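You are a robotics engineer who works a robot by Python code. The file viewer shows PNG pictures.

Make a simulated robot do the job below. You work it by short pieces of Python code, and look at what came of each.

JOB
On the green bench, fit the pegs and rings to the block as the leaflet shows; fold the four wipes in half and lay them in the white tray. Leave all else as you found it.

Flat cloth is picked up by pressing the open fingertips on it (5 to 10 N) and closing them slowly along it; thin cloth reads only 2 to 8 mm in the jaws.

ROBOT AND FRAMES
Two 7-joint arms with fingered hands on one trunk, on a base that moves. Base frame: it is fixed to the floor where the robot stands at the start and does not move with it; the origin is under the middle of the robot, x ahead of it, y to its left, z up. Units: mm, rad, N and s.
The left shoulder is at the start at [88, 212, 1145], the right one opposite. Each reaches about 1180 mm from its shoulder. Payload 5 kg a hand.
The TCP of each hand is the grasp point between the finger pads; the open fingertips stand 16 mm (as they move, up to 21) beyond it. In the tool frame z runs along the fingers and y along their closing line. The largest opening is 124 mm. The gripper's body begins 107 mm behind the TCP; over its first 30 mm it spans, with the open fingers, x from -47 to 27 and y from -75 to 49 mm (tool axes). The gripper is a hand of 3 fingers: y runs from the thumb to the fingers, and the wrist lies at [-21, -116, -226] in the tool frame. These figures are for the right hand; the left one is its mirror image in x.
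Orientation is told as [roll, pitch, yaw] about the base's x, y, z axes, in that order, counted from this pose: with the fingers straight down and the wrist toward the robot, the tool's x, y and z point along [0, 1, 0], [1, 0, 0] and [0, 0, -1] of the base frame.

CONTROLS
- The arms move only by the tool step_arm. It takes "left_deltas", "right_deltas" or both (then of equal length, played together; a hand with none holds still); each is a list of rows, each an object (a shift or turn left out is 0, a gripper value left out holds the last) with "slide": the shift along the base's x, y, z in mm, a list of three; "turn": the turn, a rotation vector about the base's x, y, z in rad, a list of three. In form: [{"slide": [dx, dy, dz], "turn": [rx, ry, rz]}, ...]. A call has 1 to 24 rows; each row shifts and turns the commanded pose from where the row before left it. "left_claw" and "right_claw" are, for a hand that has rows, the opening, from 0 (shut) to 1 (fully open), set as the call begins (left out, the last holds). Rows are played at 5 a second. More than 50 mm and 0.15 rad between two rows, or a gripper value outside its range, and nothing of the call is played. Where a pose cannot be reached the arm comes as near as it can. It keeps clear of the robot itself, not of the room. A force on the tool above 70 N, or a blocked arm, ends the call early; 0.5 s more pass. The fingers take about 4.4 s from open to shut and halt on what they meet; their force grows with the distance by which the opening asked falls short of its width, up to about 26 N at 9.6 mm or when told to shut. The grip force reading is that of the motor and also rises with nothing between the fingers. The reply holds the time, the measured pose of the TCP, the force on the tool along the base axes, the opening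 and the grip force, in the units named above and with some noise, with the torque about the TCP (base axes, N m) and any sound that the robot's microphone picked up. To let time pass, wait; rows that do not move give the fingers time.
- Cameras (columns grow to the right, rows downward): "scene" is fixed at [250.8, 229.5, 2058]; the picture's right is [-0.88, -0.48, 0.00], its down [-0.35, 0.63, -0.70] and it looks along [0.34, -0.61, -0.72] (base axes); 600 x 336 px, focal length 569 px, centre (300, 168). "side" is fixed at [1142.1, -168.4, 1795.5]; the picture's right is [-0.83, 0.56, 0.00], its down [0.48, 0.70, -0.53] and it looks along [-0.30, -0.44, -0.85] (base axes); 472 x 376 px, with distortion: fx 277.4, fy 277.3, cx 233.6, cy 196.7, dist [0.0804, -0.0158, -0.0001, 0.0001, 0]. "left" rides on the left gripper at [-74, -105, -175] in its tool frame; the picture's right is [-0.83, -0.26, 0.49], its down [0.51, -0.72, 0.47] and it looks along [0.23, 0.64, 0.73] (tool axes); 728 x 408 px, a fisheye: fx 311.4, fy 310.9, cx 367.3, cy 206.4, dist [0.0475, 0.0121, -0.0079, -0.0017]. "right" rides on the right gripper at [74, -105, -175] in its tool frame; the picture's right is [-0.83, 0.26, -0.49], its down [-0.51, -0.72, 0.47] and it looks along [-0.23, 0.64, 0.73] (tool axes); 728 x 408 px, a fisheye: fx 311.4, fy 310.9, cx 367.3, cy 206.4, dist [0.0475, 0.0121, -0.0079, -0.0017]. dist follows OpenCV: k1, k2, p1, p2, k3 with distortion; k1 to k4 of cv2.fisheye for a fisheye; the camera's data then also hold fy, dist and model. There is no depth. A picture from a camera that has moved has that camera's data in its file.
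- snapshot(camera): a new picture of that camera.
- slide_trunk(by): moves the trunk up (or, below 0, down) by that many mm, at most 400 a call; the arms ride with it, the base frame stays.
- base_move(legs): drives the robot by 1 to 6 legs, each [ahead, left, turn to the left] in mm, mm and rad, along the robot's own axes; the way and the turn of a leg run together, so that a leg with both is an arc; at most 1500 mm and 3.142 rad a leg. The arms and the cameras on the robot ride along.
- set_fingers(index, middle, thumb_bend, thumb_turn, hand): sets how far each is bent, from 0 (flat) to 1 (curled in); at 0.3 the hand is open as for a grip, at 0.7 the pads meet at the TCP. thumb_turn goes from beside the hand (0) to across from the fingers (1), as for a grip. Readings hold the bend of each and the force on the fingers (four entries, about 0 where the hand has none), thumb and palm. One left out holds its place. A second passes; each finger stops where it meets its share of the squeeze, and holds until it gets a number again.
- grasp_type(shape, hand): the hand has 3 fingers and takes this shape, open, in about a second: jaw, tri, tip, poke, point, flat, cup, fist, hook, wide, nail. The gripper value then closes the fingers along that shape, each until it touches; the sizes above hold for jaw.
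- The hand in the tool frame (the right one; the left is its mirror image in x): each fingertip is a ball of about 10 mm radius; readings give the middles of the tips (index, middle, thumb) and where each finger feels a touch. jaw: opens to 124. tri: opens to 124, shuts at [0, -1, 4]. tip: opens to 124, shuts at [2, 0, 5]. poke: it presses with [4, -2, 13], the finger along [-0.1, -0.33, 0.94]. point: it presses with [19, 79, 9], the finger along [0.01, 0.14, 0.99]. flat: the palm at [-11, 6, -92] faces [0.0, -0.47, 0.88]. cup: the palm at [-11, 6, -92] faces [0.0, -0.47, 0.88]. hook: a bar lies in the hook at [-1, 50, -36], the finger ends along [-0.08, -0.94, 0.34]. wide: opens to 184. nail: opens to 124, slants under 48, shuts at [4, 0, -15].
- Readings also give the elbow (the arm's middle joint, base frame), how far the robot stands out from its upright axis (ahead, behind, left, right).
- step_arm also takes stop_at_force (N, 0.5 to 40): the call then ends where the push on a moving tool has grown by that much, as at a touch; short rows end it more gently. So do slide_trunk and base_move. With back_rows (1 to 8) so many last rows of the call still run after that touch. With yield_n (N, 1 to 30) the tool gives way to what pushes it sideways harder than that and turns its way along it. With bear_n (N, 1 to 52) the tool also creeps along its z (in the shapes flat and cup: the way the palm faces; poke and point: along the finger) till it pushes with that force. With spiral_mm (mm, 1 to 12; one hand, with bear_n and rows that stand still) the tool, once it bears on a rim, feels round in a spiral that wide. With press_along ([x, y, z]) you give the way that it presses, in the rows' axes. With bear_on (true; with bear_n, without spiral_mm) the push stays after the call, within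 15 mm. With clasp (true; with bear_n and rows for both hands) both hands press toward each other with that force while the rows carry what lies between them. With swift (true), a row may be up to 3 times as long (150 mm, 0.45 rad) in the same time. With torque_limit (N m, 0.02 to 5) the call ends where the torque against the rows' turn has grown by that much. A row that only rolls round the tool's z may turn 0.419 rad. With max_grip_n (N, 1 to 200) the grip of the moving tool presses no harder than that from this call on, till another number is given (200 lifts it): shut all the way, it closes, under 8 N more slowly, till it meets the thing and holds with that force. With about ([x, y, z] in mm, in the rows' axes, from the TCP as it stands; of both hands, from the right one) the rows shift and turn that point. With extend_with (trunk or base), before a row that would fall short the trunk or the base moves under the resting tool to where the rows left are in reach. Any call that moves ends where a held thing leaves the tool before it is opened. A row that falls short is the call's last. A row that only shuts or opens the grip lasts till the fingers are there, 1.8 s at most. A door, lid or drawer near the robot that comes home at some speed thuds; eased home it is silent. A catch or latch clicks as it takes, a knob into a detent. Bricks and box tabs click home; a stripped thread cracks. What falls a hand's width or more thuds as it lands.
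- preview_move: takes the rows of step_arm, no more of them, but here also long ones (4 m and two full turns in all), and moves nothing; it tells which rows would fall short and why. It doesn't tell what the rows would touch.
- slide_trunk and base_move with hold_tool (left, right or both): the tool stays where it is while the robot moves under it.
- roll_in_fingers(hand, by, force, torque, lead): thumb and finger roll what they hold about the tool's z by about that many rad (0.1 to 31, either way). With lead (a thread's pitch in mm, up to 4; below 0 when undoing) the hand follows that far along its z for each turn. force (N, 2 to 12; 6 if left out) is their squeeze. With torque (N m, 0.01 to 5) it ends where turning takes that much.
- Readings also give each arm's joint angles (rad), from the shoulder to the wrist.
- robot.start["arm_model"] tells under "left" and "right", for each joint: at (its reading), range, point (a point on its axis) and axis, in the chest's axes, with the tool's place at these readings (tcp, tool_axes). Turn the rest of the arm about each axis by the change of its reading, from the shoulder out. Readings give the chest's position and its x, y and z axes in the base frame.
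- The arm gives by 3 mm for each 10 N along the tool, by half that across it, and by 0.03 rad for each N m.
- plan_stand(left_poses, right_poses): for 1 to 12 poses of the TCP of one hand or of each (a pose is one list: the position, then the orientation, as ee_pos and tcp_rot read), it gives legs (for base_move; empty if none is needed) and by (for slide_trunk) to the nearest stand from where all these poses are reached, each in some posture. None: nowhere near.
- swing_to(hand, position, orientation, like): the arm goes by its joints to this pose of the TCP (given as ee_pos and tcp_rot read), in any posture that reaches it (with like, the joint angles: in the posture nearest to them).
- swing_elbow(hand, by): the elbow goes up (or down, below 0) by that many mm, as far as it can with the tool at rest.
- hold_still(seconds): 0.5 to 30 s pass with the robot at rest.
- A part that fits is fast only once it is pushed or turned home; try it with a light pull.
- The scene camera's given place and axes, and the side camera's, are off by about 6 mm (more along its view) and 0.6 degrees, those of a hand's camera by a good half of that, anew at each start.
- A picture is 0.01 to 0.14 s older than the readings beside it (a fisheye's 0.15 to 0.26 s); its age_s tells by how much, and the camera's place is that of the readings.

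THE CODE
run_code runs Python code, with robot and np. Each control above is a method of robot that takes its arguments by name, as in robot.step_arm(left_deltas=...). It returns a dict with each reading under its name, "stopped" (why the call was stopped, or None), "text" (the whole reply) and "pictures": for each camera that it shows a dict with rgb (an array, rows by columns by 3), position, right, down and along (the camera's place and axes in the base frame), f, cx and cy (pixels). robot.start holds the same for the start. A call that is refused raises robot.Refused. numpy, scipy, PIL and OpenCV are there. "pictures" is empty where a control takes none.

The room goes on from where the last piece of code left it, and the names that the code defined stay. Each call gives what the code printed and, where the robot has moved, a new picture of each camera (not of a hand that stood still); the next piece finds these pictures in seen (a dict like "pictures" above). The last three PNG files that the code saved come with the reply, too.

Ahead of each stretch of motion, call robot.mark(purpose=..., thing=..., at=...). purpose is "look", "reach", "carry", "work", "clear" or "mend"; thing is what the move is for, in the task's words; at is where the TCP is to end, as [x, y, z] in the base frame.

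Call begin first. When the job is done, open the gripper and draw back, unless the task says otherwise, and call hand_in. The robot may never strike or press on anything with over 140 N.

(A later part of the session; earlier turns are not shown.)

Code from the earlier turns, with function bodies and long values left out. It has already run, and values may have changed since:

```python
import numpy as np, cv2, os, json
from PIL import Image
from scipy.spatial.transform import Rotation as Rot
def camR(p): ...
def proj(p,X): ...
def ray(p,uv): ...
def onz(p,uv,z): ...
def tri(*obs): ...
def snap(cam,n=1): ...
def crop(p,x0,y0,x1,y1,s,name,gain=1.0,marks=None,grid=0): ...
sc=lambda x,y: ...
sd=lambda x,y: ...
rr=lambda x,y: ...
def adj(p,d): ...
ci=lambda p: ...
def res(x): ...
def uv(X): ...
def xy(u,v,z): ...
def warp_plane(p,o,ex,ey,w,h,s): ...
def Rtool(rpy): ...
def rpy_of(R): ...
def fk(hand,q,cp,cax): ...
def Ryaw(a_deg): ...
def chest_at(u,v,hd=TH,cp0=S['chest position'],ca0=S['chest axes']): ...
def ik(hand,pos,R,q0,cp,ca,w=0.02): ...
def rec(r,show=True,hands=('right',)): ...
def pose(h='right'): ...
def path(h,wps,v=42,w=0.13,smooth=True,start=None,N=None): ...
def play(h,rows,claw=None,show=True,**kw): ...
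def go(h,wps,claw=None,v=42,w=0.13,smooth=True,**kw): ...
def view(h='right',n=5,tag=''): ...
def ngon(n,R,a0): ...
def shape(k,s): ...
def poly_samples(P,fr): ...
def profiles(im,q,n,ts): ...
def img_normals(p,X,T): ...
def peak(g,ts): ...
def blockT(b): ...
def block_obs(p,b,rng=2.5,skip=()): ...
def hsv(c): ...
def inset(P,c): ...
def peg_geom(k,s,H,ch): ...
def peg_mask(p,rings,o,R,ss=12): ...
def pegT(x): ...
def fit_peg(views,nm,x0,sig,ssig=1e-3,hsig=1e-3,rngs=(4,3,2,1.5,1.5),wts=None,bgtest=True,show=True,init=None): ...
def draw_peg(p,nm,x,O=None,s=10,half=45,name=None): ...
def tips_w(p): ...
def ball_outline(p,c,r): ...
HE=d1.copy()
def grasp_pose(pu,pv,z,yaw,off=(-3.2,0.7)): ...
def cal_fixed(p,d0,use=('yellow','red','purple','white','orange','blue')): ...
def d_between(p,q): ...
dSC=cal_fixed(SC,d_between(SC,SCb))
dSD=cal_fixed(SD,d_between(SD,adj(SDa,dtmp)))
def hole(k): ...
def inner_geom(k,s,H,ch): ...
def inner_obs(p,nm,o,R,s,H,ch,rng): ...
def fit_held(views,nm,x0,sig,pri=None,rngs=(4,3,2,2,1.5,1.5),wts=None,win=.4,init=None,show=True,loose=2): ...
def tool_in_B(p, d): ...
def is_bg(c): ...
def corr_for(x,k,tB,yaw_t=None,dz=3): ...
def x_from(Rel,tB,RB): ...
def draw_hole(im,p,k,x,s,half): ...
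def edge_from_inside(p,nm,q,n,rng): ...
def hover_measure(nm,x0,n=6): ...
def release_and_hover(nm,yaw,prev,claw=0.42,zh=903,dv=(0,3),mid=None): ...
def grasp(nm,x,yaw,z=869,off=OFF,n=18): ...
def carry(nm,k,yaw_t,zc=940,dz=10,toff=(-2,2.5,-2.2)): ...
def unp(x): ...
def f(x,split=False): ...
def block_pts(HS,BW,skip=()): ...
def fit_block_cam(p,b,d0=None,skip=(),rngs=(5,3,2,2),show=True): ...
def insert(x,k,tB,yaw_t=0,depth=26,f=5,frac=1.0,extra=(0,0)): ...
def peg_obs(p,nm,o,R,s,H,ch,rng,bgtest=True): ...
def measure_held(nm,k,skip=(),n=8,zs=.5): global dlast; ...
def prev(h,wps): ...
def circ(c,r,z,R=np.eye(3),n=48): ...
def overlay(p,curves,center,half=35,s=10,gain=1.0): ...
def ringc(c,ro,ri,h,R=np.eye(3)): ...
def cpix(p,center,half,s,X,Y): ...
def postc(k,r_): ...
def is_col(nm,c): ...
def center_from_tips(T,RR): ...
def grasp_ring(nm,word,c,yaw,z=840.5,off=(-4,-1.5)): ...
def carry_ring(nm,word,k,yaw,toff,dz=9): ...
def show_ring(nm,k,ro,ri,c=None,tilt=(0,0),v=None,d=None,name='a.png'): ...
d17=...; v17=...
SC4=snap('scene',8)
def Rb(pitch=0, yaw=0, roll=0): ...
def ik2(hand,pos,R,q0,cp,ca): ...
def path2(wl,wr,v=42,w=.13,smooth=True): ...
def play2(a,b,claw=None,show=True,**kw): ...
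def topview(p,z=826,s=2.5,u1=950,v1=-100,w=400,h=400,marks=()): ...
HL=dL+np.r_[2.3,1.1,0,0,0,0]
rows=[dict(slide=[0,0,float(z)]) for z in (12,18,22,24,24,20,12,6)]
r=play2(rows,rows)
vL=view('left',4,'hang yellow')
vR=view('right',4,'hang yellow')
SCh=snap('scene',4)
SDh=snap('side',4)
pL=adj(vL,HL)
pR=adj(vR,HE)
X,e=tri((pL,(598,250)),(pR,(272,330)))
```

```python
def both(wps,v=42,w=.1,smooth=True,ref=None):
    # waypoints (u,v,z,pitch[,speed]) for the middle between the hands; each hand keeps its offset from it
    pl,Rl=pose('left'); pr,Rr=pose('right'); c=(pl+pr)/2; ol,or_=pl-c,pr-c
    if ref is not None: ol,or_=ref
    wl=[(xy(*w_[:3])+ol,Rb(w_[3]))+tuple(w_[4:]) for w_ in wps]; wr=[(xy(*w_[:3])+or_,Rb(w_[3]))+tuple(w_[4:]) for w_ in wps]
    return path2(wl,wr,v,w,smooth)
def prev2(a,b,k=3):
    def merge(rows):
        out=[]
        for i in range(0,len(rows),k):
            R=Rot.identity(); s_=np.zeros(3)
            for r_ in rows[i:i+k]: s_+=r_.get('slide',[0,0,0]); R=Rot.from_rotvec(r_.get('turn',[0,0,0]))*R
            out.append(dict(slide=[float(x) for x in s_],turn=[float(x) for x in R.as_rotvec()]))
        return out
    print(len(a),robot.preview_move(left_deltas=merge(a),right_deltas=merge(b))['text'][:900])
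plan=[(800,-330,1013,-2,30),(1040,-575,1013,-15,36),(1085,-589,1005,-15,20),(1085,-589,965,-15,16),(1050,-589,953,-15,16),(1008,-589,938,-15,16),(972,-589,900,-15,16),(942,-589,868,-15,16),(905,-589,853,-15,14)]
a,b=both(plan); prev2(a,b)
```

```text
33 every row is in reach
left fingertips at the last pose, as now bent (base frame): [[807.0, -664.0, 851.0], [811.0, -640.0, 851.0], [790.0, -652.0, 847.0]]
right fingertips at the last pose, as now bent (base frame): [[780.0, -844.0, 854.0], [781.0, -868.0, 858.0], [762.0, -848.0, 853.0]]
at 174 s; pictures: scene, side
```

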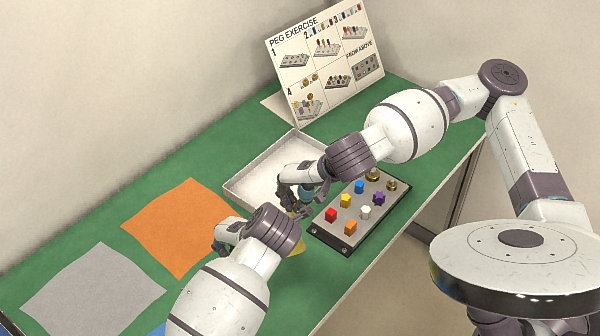

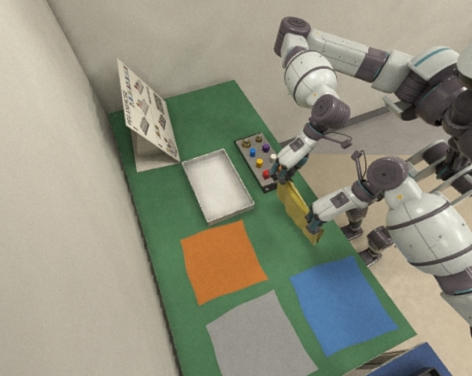

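```python
robot.mark(purpose='carry',thing='yellow wipe',at=list(xy(906,-688,855)))
a,b=both(plan[:6]); r=play2(a,b)
def look(tag,n=3):
    global vL,vR,SCh,SDh
    vL=view('left',n,tag); vR=view('right',n,tag); SCh=snap('scene',n); SDh=snap('side',n)
    Image.fromarray(np.hstack([crop(SCh,200,90,380,240,5,None),crop(SDh,150,110,290,260,5,None)])).save('a.png')
    Image.fromarray(np.hstack([crop(vL,320,40,700,380,2,None),crop(vR,30,40,410,380,2,None)])).save('b.png')
look('yellow over rim')
```

```text
t 179.3 stopped None
  left uvz [1006.9 -490.3  935.4] rpy [ -0.2 -15.2  -0.1] F [0.3, -1.1, 0.2] w 2.4 g 19.4 elb [ 669.  -61. 1063.]
  right uvz [1009.3 -688.7  938.9] rpy [ -0.2 -15.3  -0.2] F [0.1, 0.1, -0.1] w 9.9 g 20.2 elb [ 446. -914. 1142.]
at 179 s; pictures: scene, right, left, side, a.png, b.png
```

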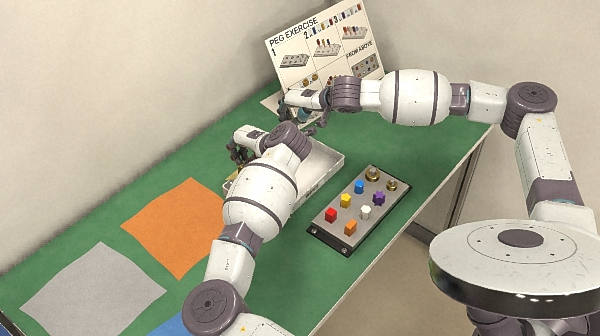

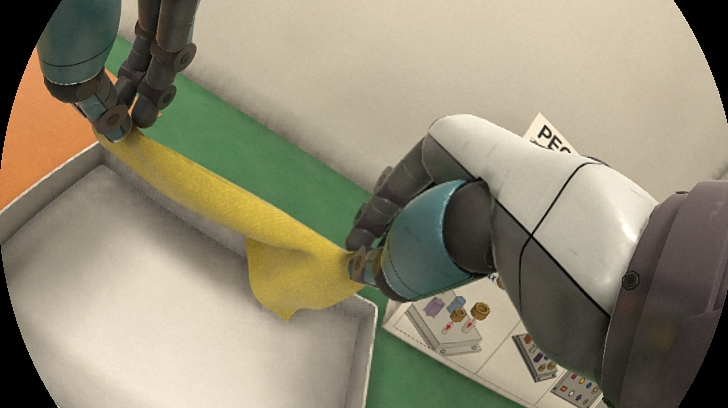

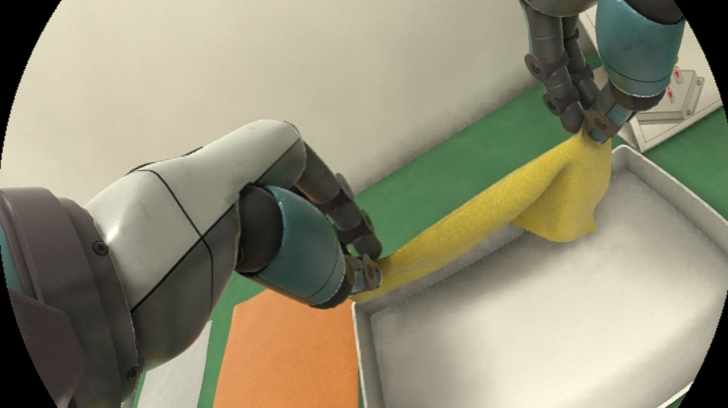

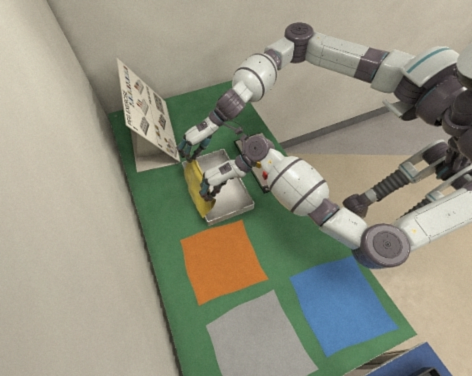

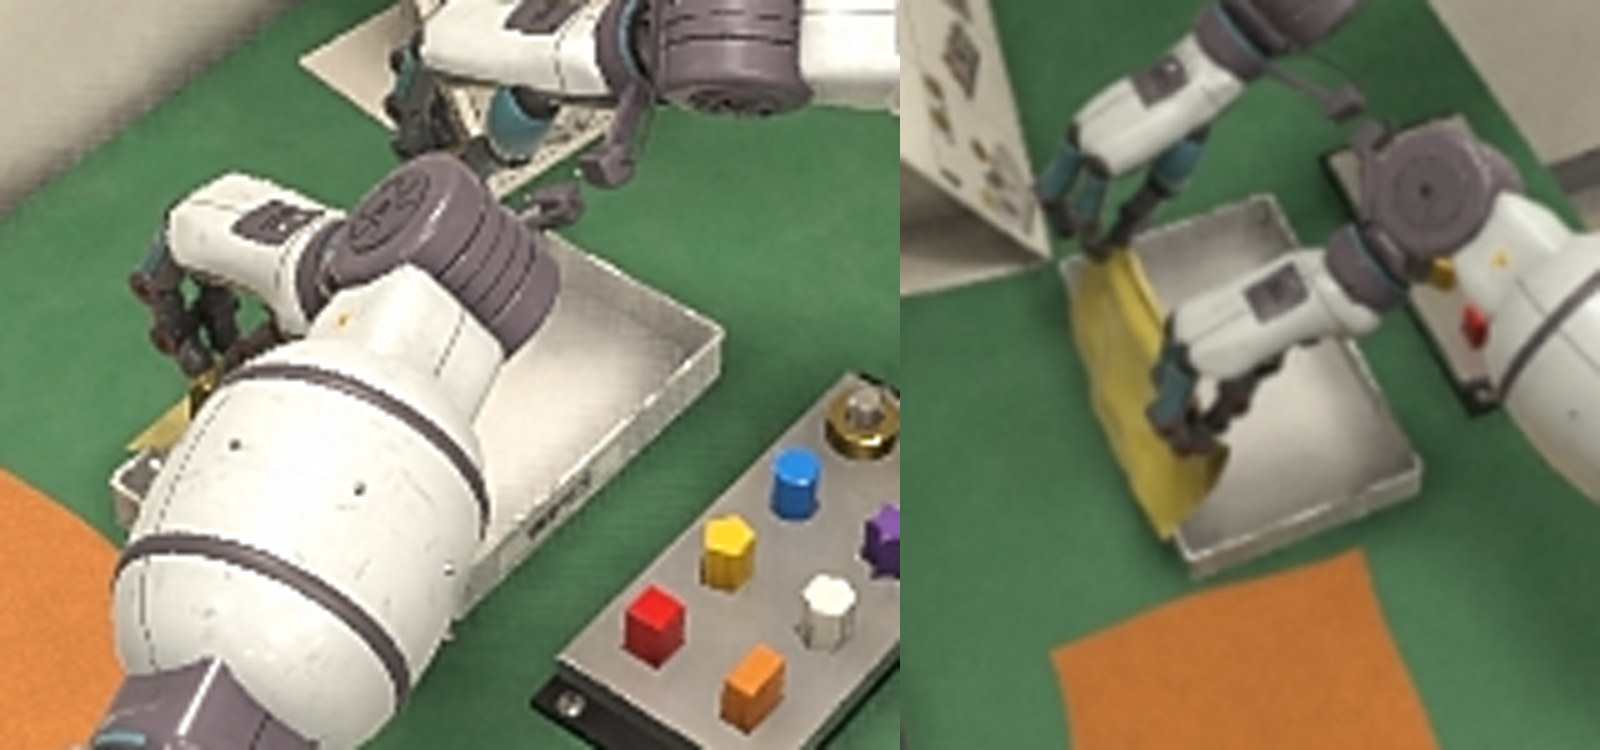

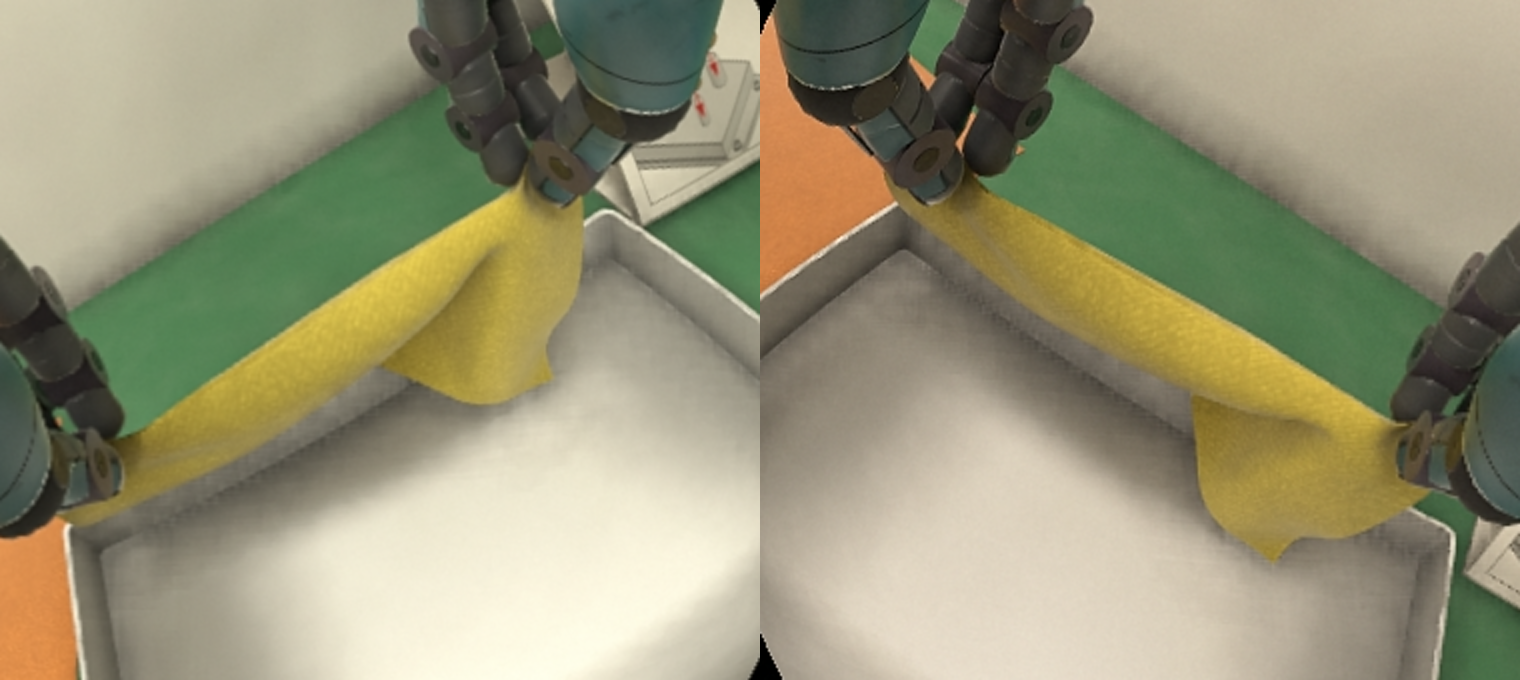

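```python
pL=adj(vL,HL); pR=adj(vR,HE)
for nm,a_,b_ in (('corner',(595.5,229),(288.5,321)),('tray far right top',(623,145),(377,307)),('tray far right floor',(621,168),(360,321)),('tray far left floor',(372,315),(103,164))):
    X,e=tri((pL,a_),(pR,b_)); print(nm,uv(X),e)
print(uv(onz(pL,[(595.5,229),(562,242),(512,222)],826)),uv(onz(pR,[(288.5,321),(252,290),(246,238)],829)))
Image.fromarray(np.hstack([crop(vL,490,110,650,270,5,None,gain=1.2),crop(vR,225,190,385,350,5,None,gain=1.2)])).save('b.png')
crop(SDh,170,135,250,230,11,'a.png')
```

```text
corner [1030.249 -682.646  796.464] [1.4, 1.4]
tray far right top [1077.999 -767.202  825.665] [0.6, 0.6]
tray far right floor [1089.772 -774.804  775.526] [1.8, 1.8]
tray far left floor [1059.963 -430.944  819.281] [3.8, 3.8]
[[1010.485 -670.025  826.   ]
 [1018.394 -637.304  826.   ]
 [1070.719 -610.541  826.   ]] [[1012.673 -675.202  829.   ]
 [1024.641 -633.465  829.   ]
 [1075.683 -604.644  829.   ]]
at 179 s; pictures: b.png, a.png
```

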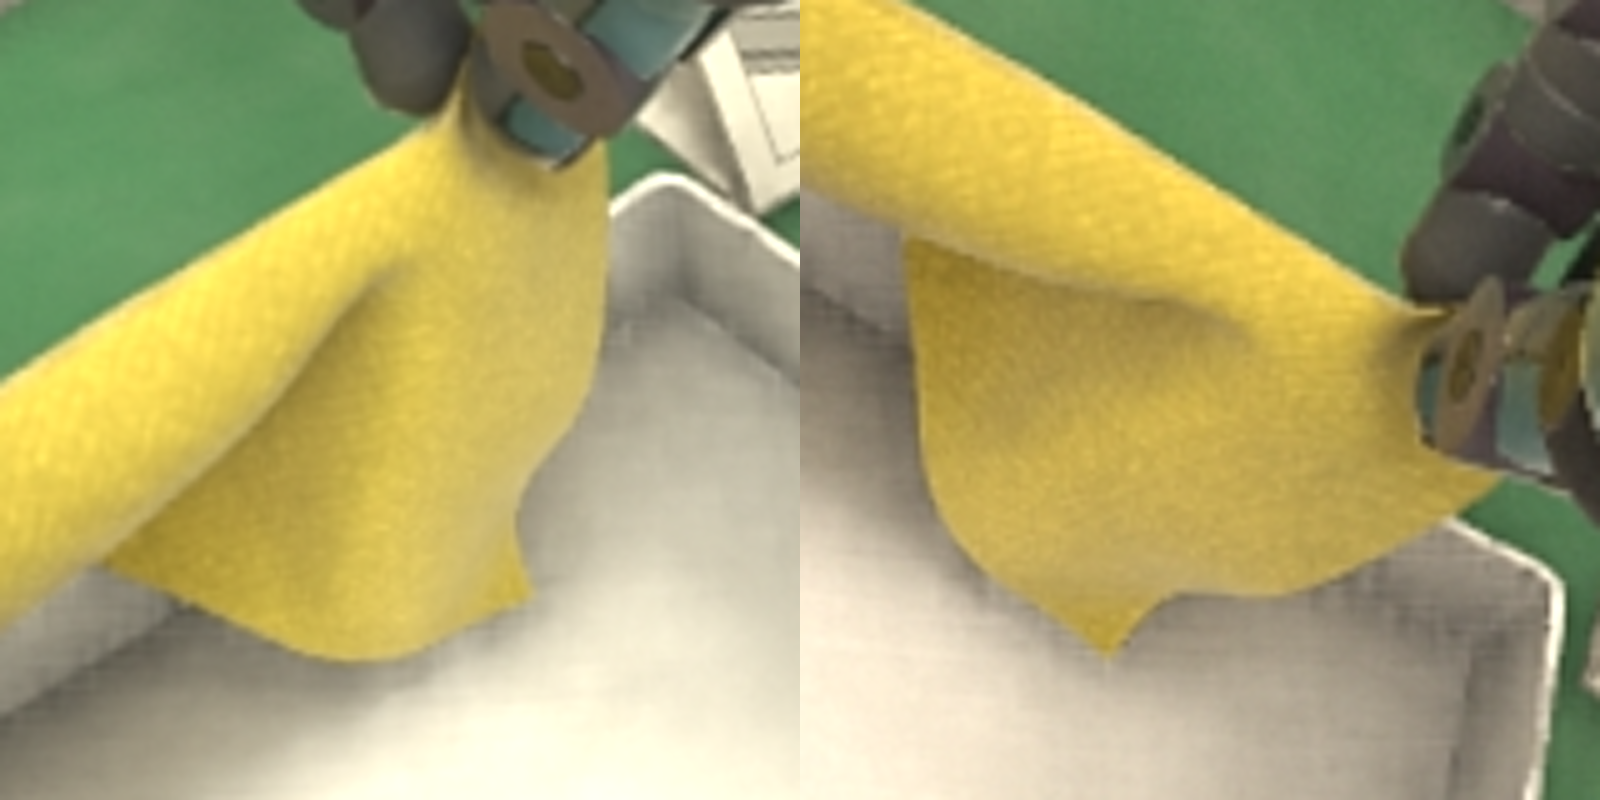

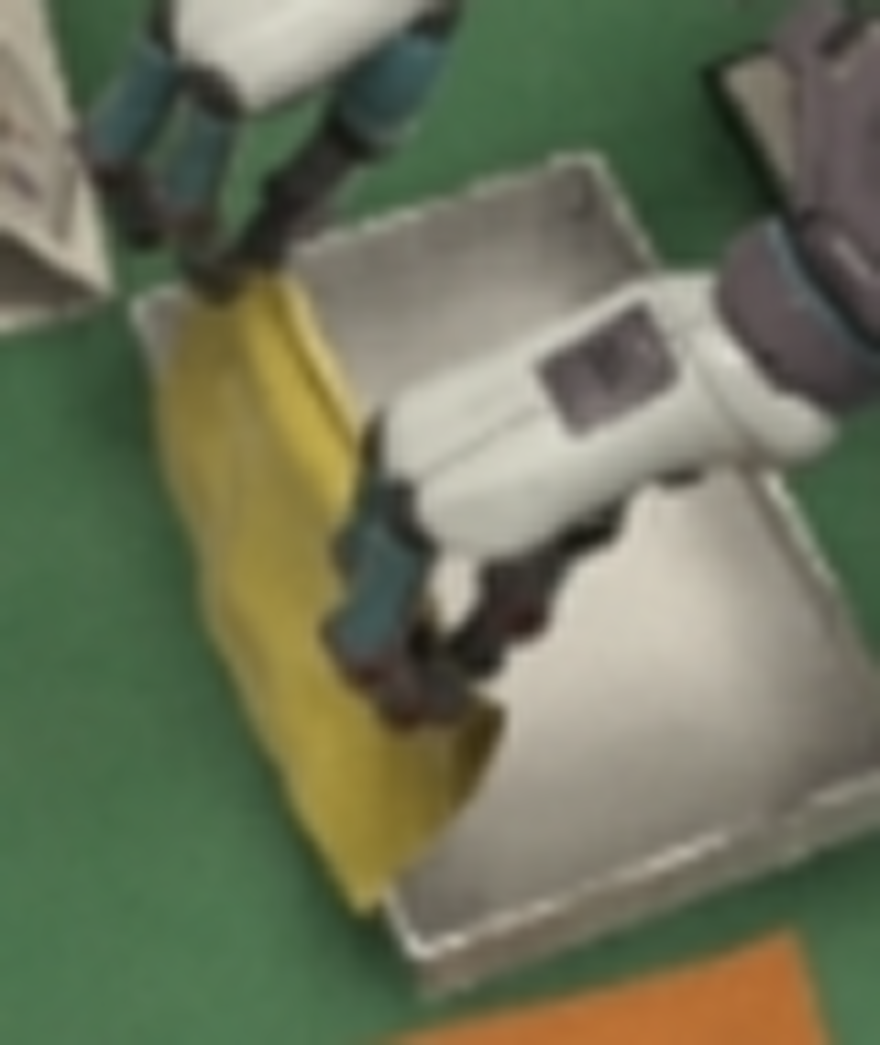

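```python
def both(wps,v=42,w=.1,smooth=True):
    # waypoints (u,v,z,pitch,speed[,tilt]) for the middle between the hands; tilt = left higher than right, mm
    wl=[];wr=[]
    for w_ in wps:
        t=w_[5] if len(w_)>5 else 0; o=HOFF.copy(); o[1]=np.sqrt(o[1]**2-(t/2)**2); o[2]+=t/2
        wl.append((xy(*(np.array(w_[:3])+o)),Rb(w_[3]),w_[4])); wr.append((xy(*(np.array(w_[:3])-o)),Rb(w_[3]),w_[4]))
    return path2(wl,wr,v,w,smooth)
HOFF=uv(pose('left')[0]-pose('right')[0])/2; print(HOFF)
plan=[(1030,-589,1005,-17,24,15),(1120,-589,1012,-20,22,28),(1122,-589,968,-20,16,28),(1112,-589,944,-20,14,0),(1060,-589,938,-18,16,0),(1015,-589,922,-15,16,0)]
a,b=both(plan); prev2(a,b)
```

```text
[-1.248 99.184 -1.75 ]
22 every row is in reach
left fingertips at the last pose, as now bent (base frame): [[915.0, -684.0, 921.0], [919.0, -661.0, 921.0], [898.0, -673.0, 917.0]]
right fingertips at the last pose, as now bent (base frame): [[888.0, -865.0, 924.0], [889.0, -889.0, 928.0], [870.0, -870.0, 923.0]]
at 179 s; pictures: scene, side
```

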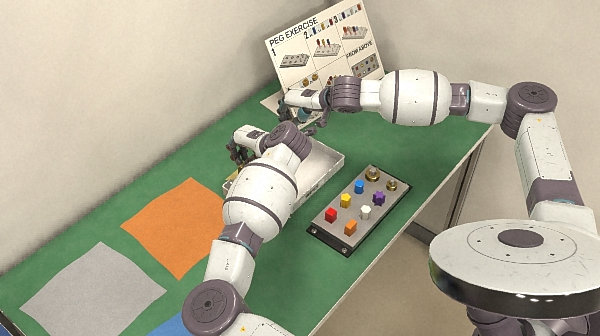

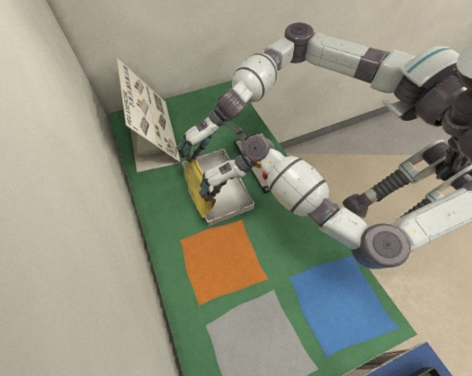

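```python
robot.mark(purpose='mend',thing='yellow wipe',at=list(xy(1122,-688,957)))
a,b=both(plan[:2]+[(1122,-589,982,-20,16,28)]); r=play2(a,b)
look('yellow behind rim')
```

```text
t 182.0 stopped None
  left uvz [1120.6 -490.3  994.5] rpy [  0.2 -19.8   0.1] F [-0.4, -0.7, 0.8] w 2.4 g 20.5 elb [ 674. -118. 1107.]
  right uvz [1123.5 -686.6  969.7] rpy [  0.  -19.9   0.3] F [-0.1, 0.5, 0.1] w 9.9 g 19.7 elb [ 520. -859. 1145.]
at 183 s; pictures: scene, right, left, side, a.png, b.png
```

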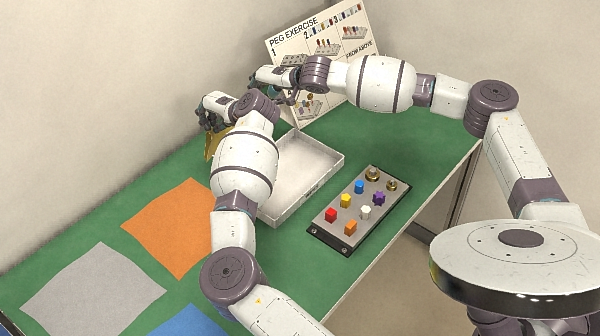

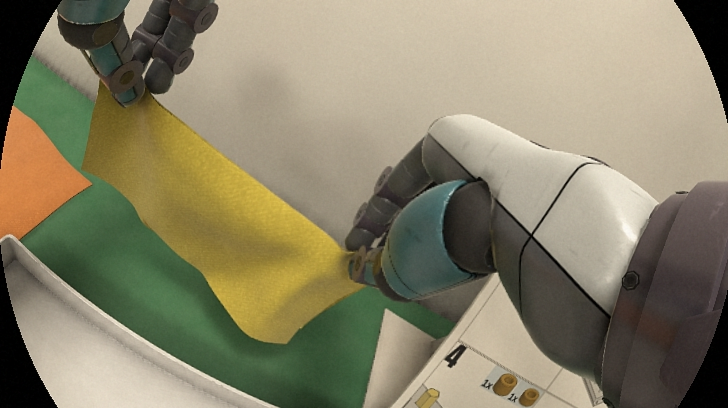

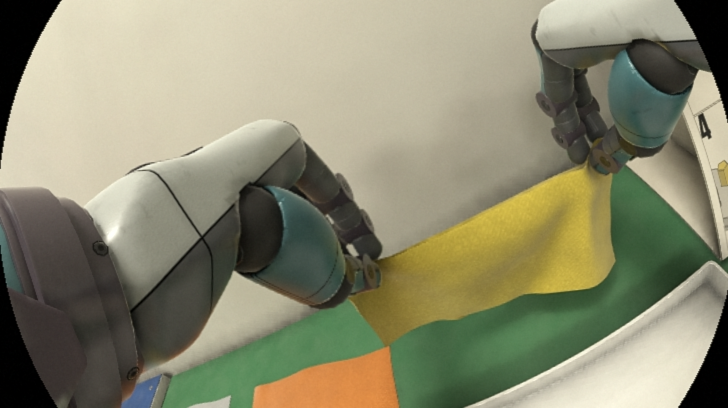

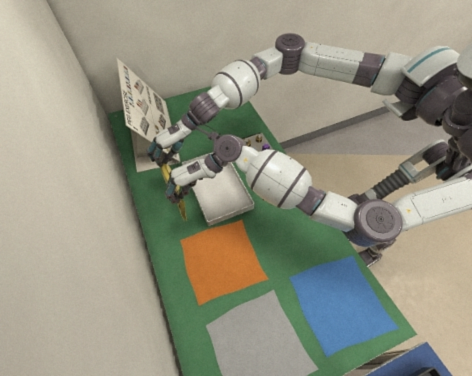

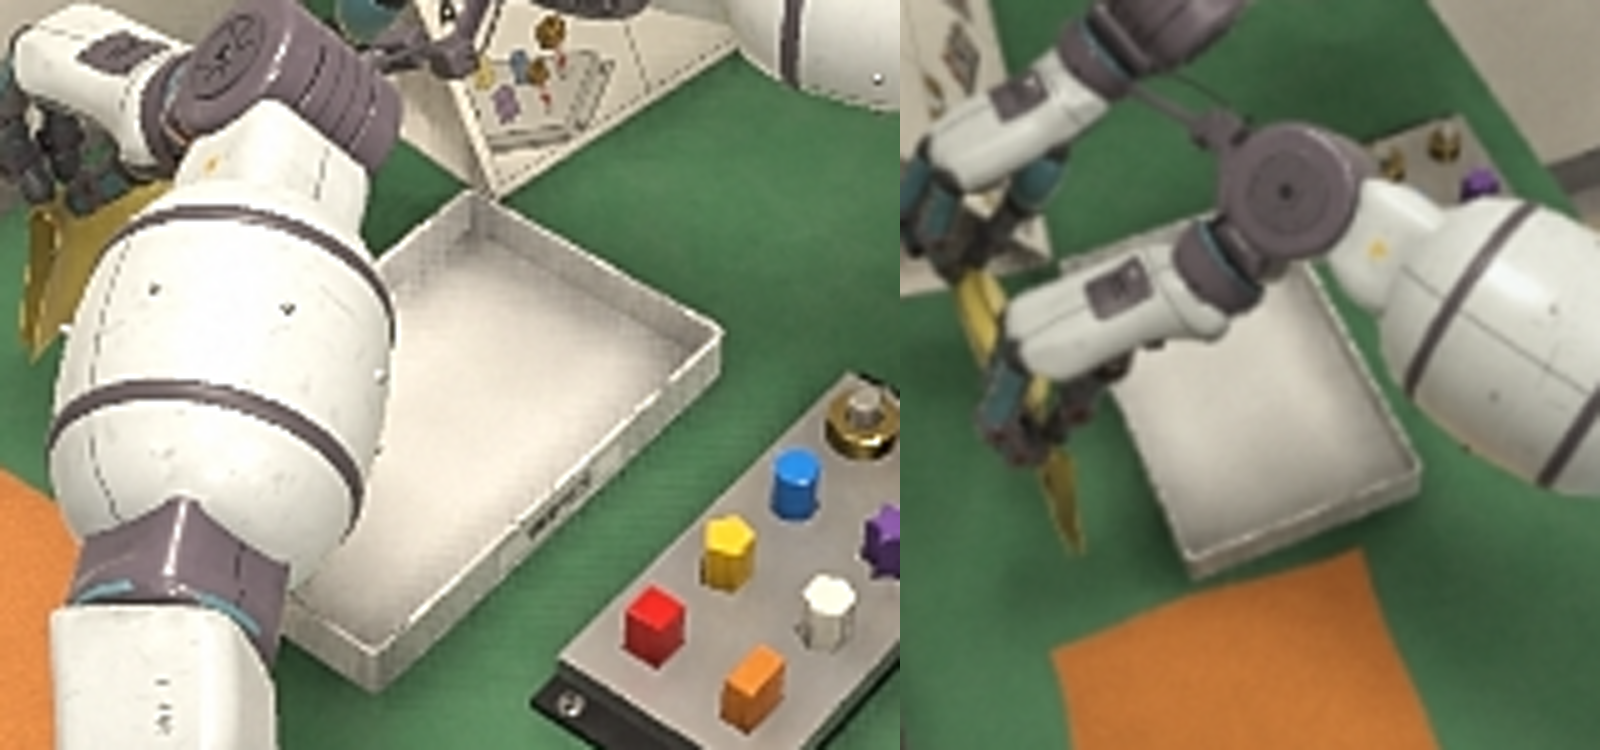

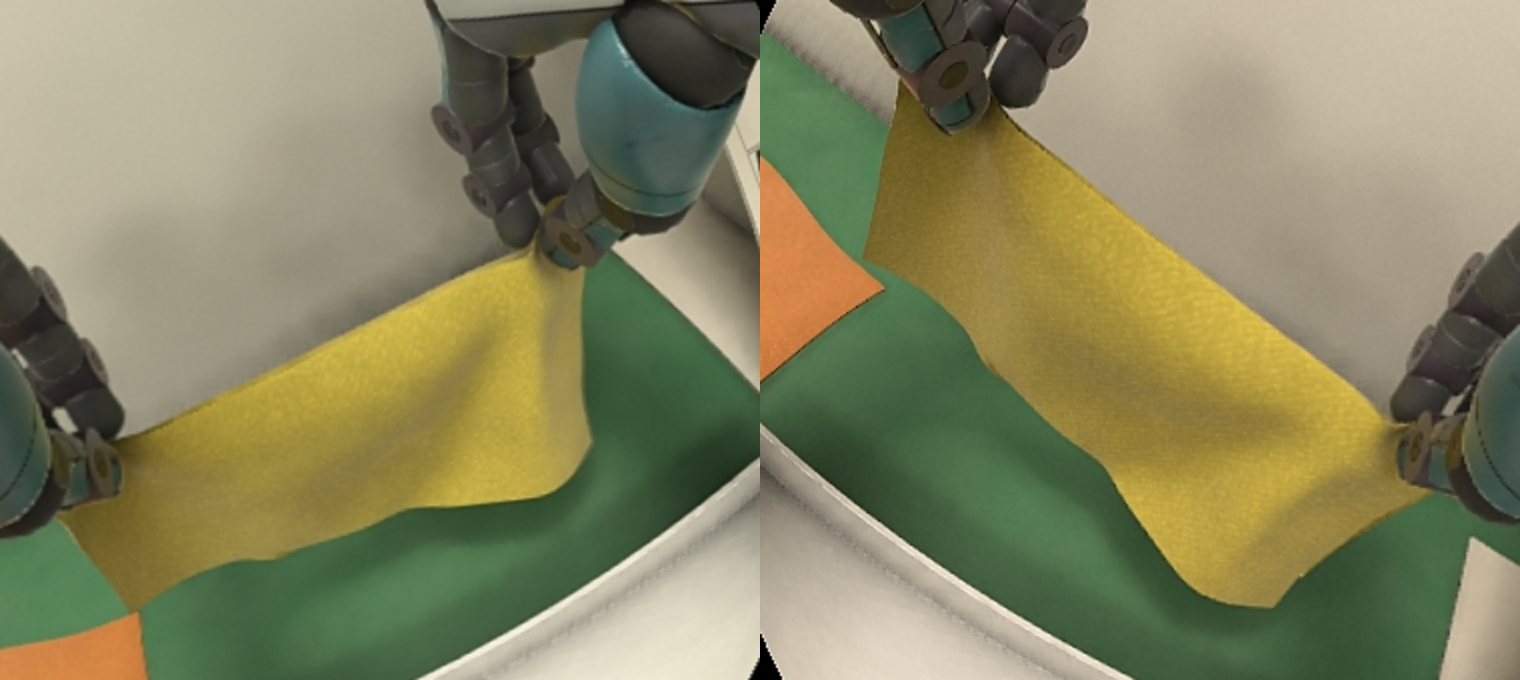

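```python
robot.mark(purpose='carry',thing='yellow wipe',at=list(xy(906,-688,855)))
plan=[(1108,-589,958,-20,14,20),(1080,-589,940,-19,14,4),(1040,-589,930,-17,16,0),(1005,-589,912,-15,16,0),(970,-589,888,-14,16,0),(940,-589,867,-12,16,0),(906,-589,854,-10,13,0)]
a,b=both(plan); r=play2(a,b)
look('yellow laid')
```

```text
t 187.2 stopped None
  left uvz [ 905.4 -489.7  852.3] rpy [ 0.1 -9.8 -0.3] F [-0.3, -0.7, 0.8] w 2.4 g 20.2 elb [ 655.  -38. 1010.]
  right uvz [ 907.7 -688.9  855.5] rpy [ -0.1 -10.2  -0. ] F [0.0, 0.9, -0.1] w 9.9 g 19.9 elb [ 384. -945. 1125.]
at 187 s; pictures: scene, right, left, side, a.png, b.png
```

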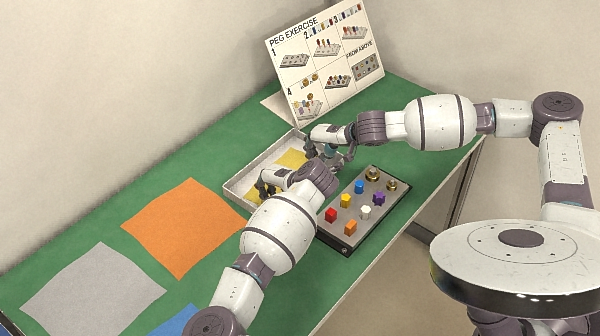

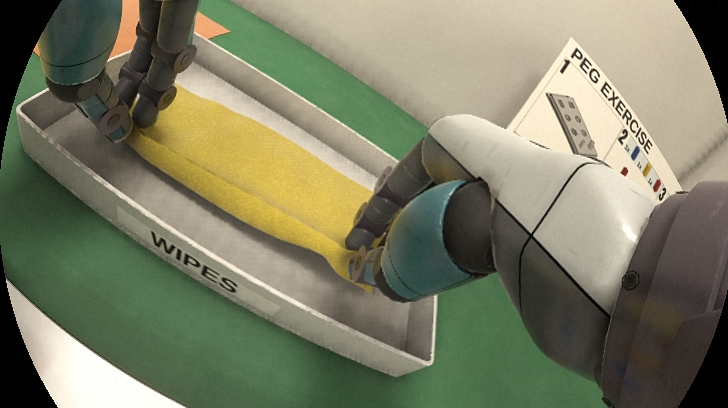

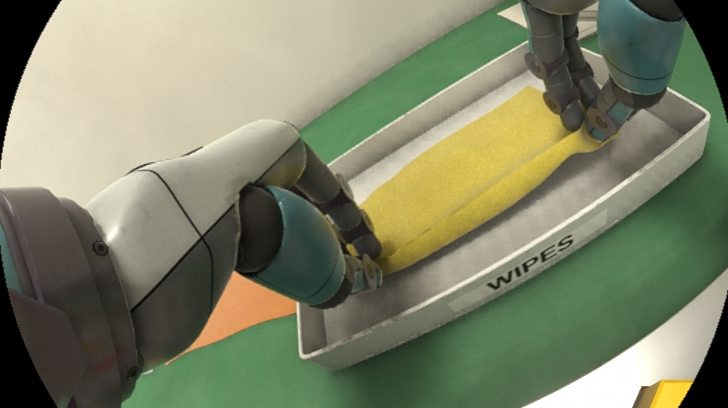

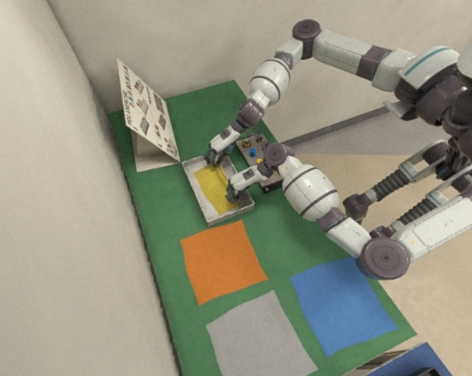

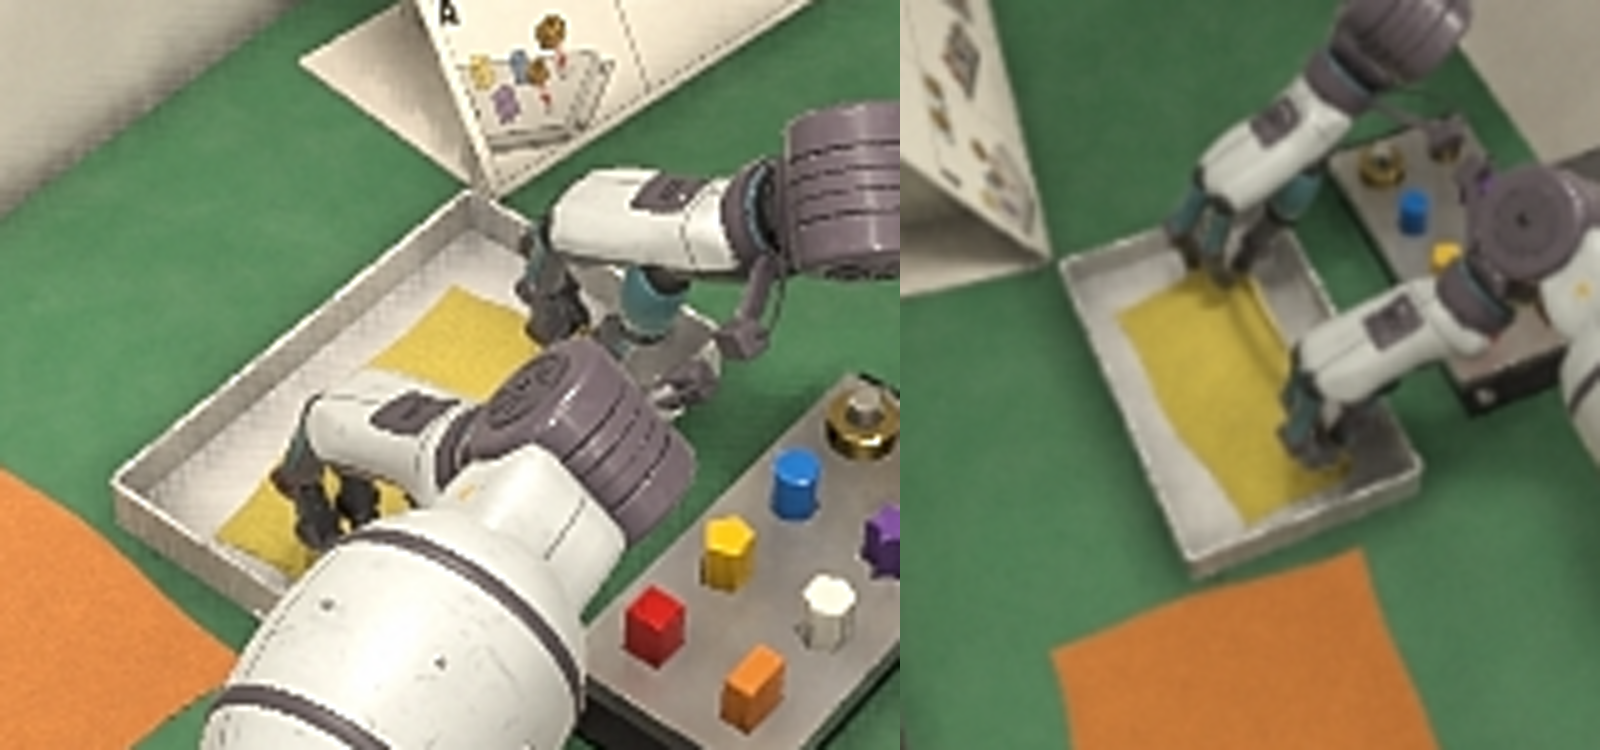

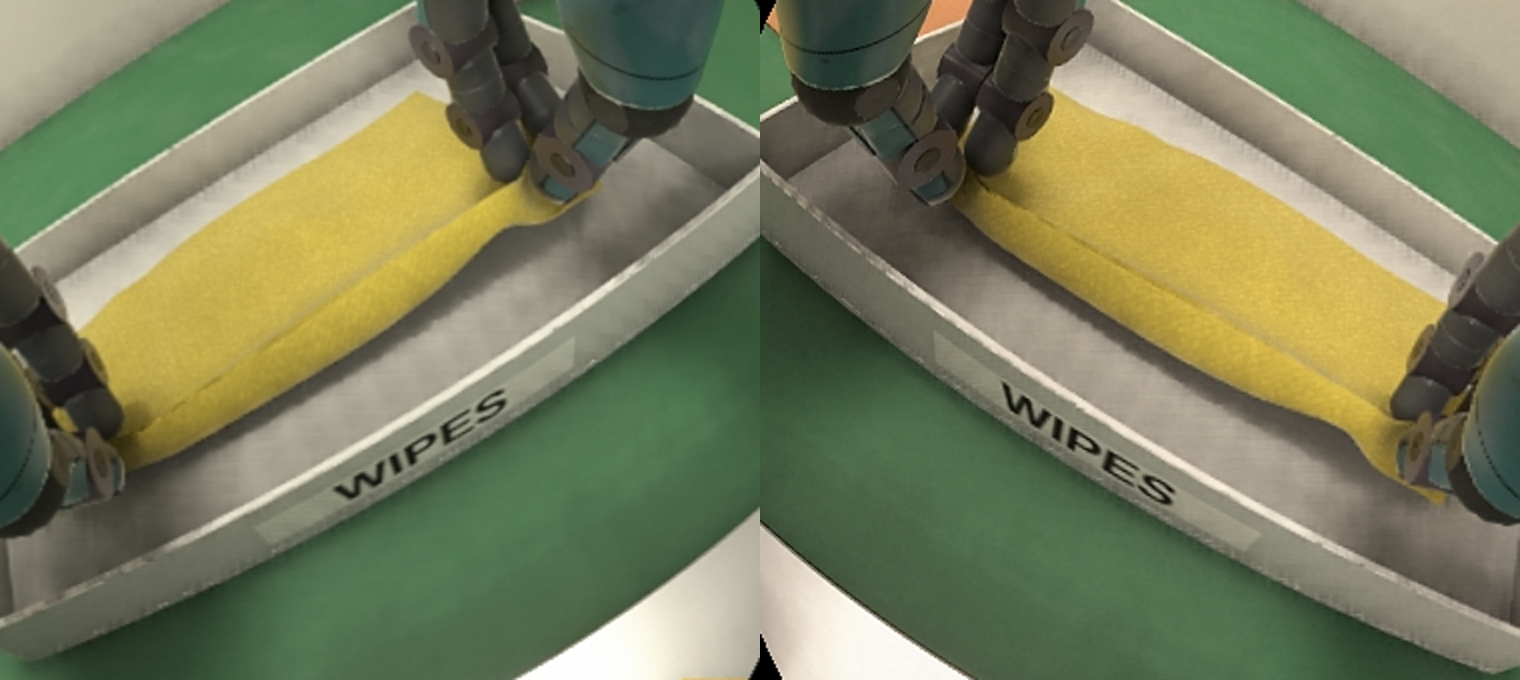

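```python
robot.mark(purpose='clear',thing='yellow wipe',at=list(pose()[0]+[0,0,60]))
a,b=both([(912,-589,885,-8,15),(930,-585,925,-5,25)],smooth=False)
r=play2([{}]*4+a,[{}]*4+b,claw=0.2)
look('yellow done',n=5)
def trayview(name='c.png',z=830):
    Image.fromarray(np.vstack([np.hstack([topview(adj(vL,HL),z=z-4,u1=1080,v1=-410,w=360,h=240,s=2.3),topview(adj(vR,HE),z=z-1,u1=1080,v1=-410,w=360,h=240,s=2.3)]),np.hstack([topview(adj(SCh,dSC),z=z,u1=1080,v1=-410,w=360,h=240,s=2.3),topview(adj(SDh,dSD),z=z,u1=1080,v1=-410,w=360,h=240,s=2.3)])])).save(name)
trayview()
```

```text
t 189.9 stopped None
  left uvz [ 928.  -485.6  923.8] rpy [-0.2 -5.5  0.2] F [-0.1, -0.2, 0.8] w 24.9 g 0.0 elb [ 666.  -48. 1050.]
  right uvz [ 929.8 -684.   927.5] rpy [ 0.  -4.9  0.1] F [-0.1, 0.2, 0.1] w 26.1 g 0.0 elb [ 414. -932. 1146.]
at 190 s; pictures: scene, right, left, side, a.png, b.png, c.png
```

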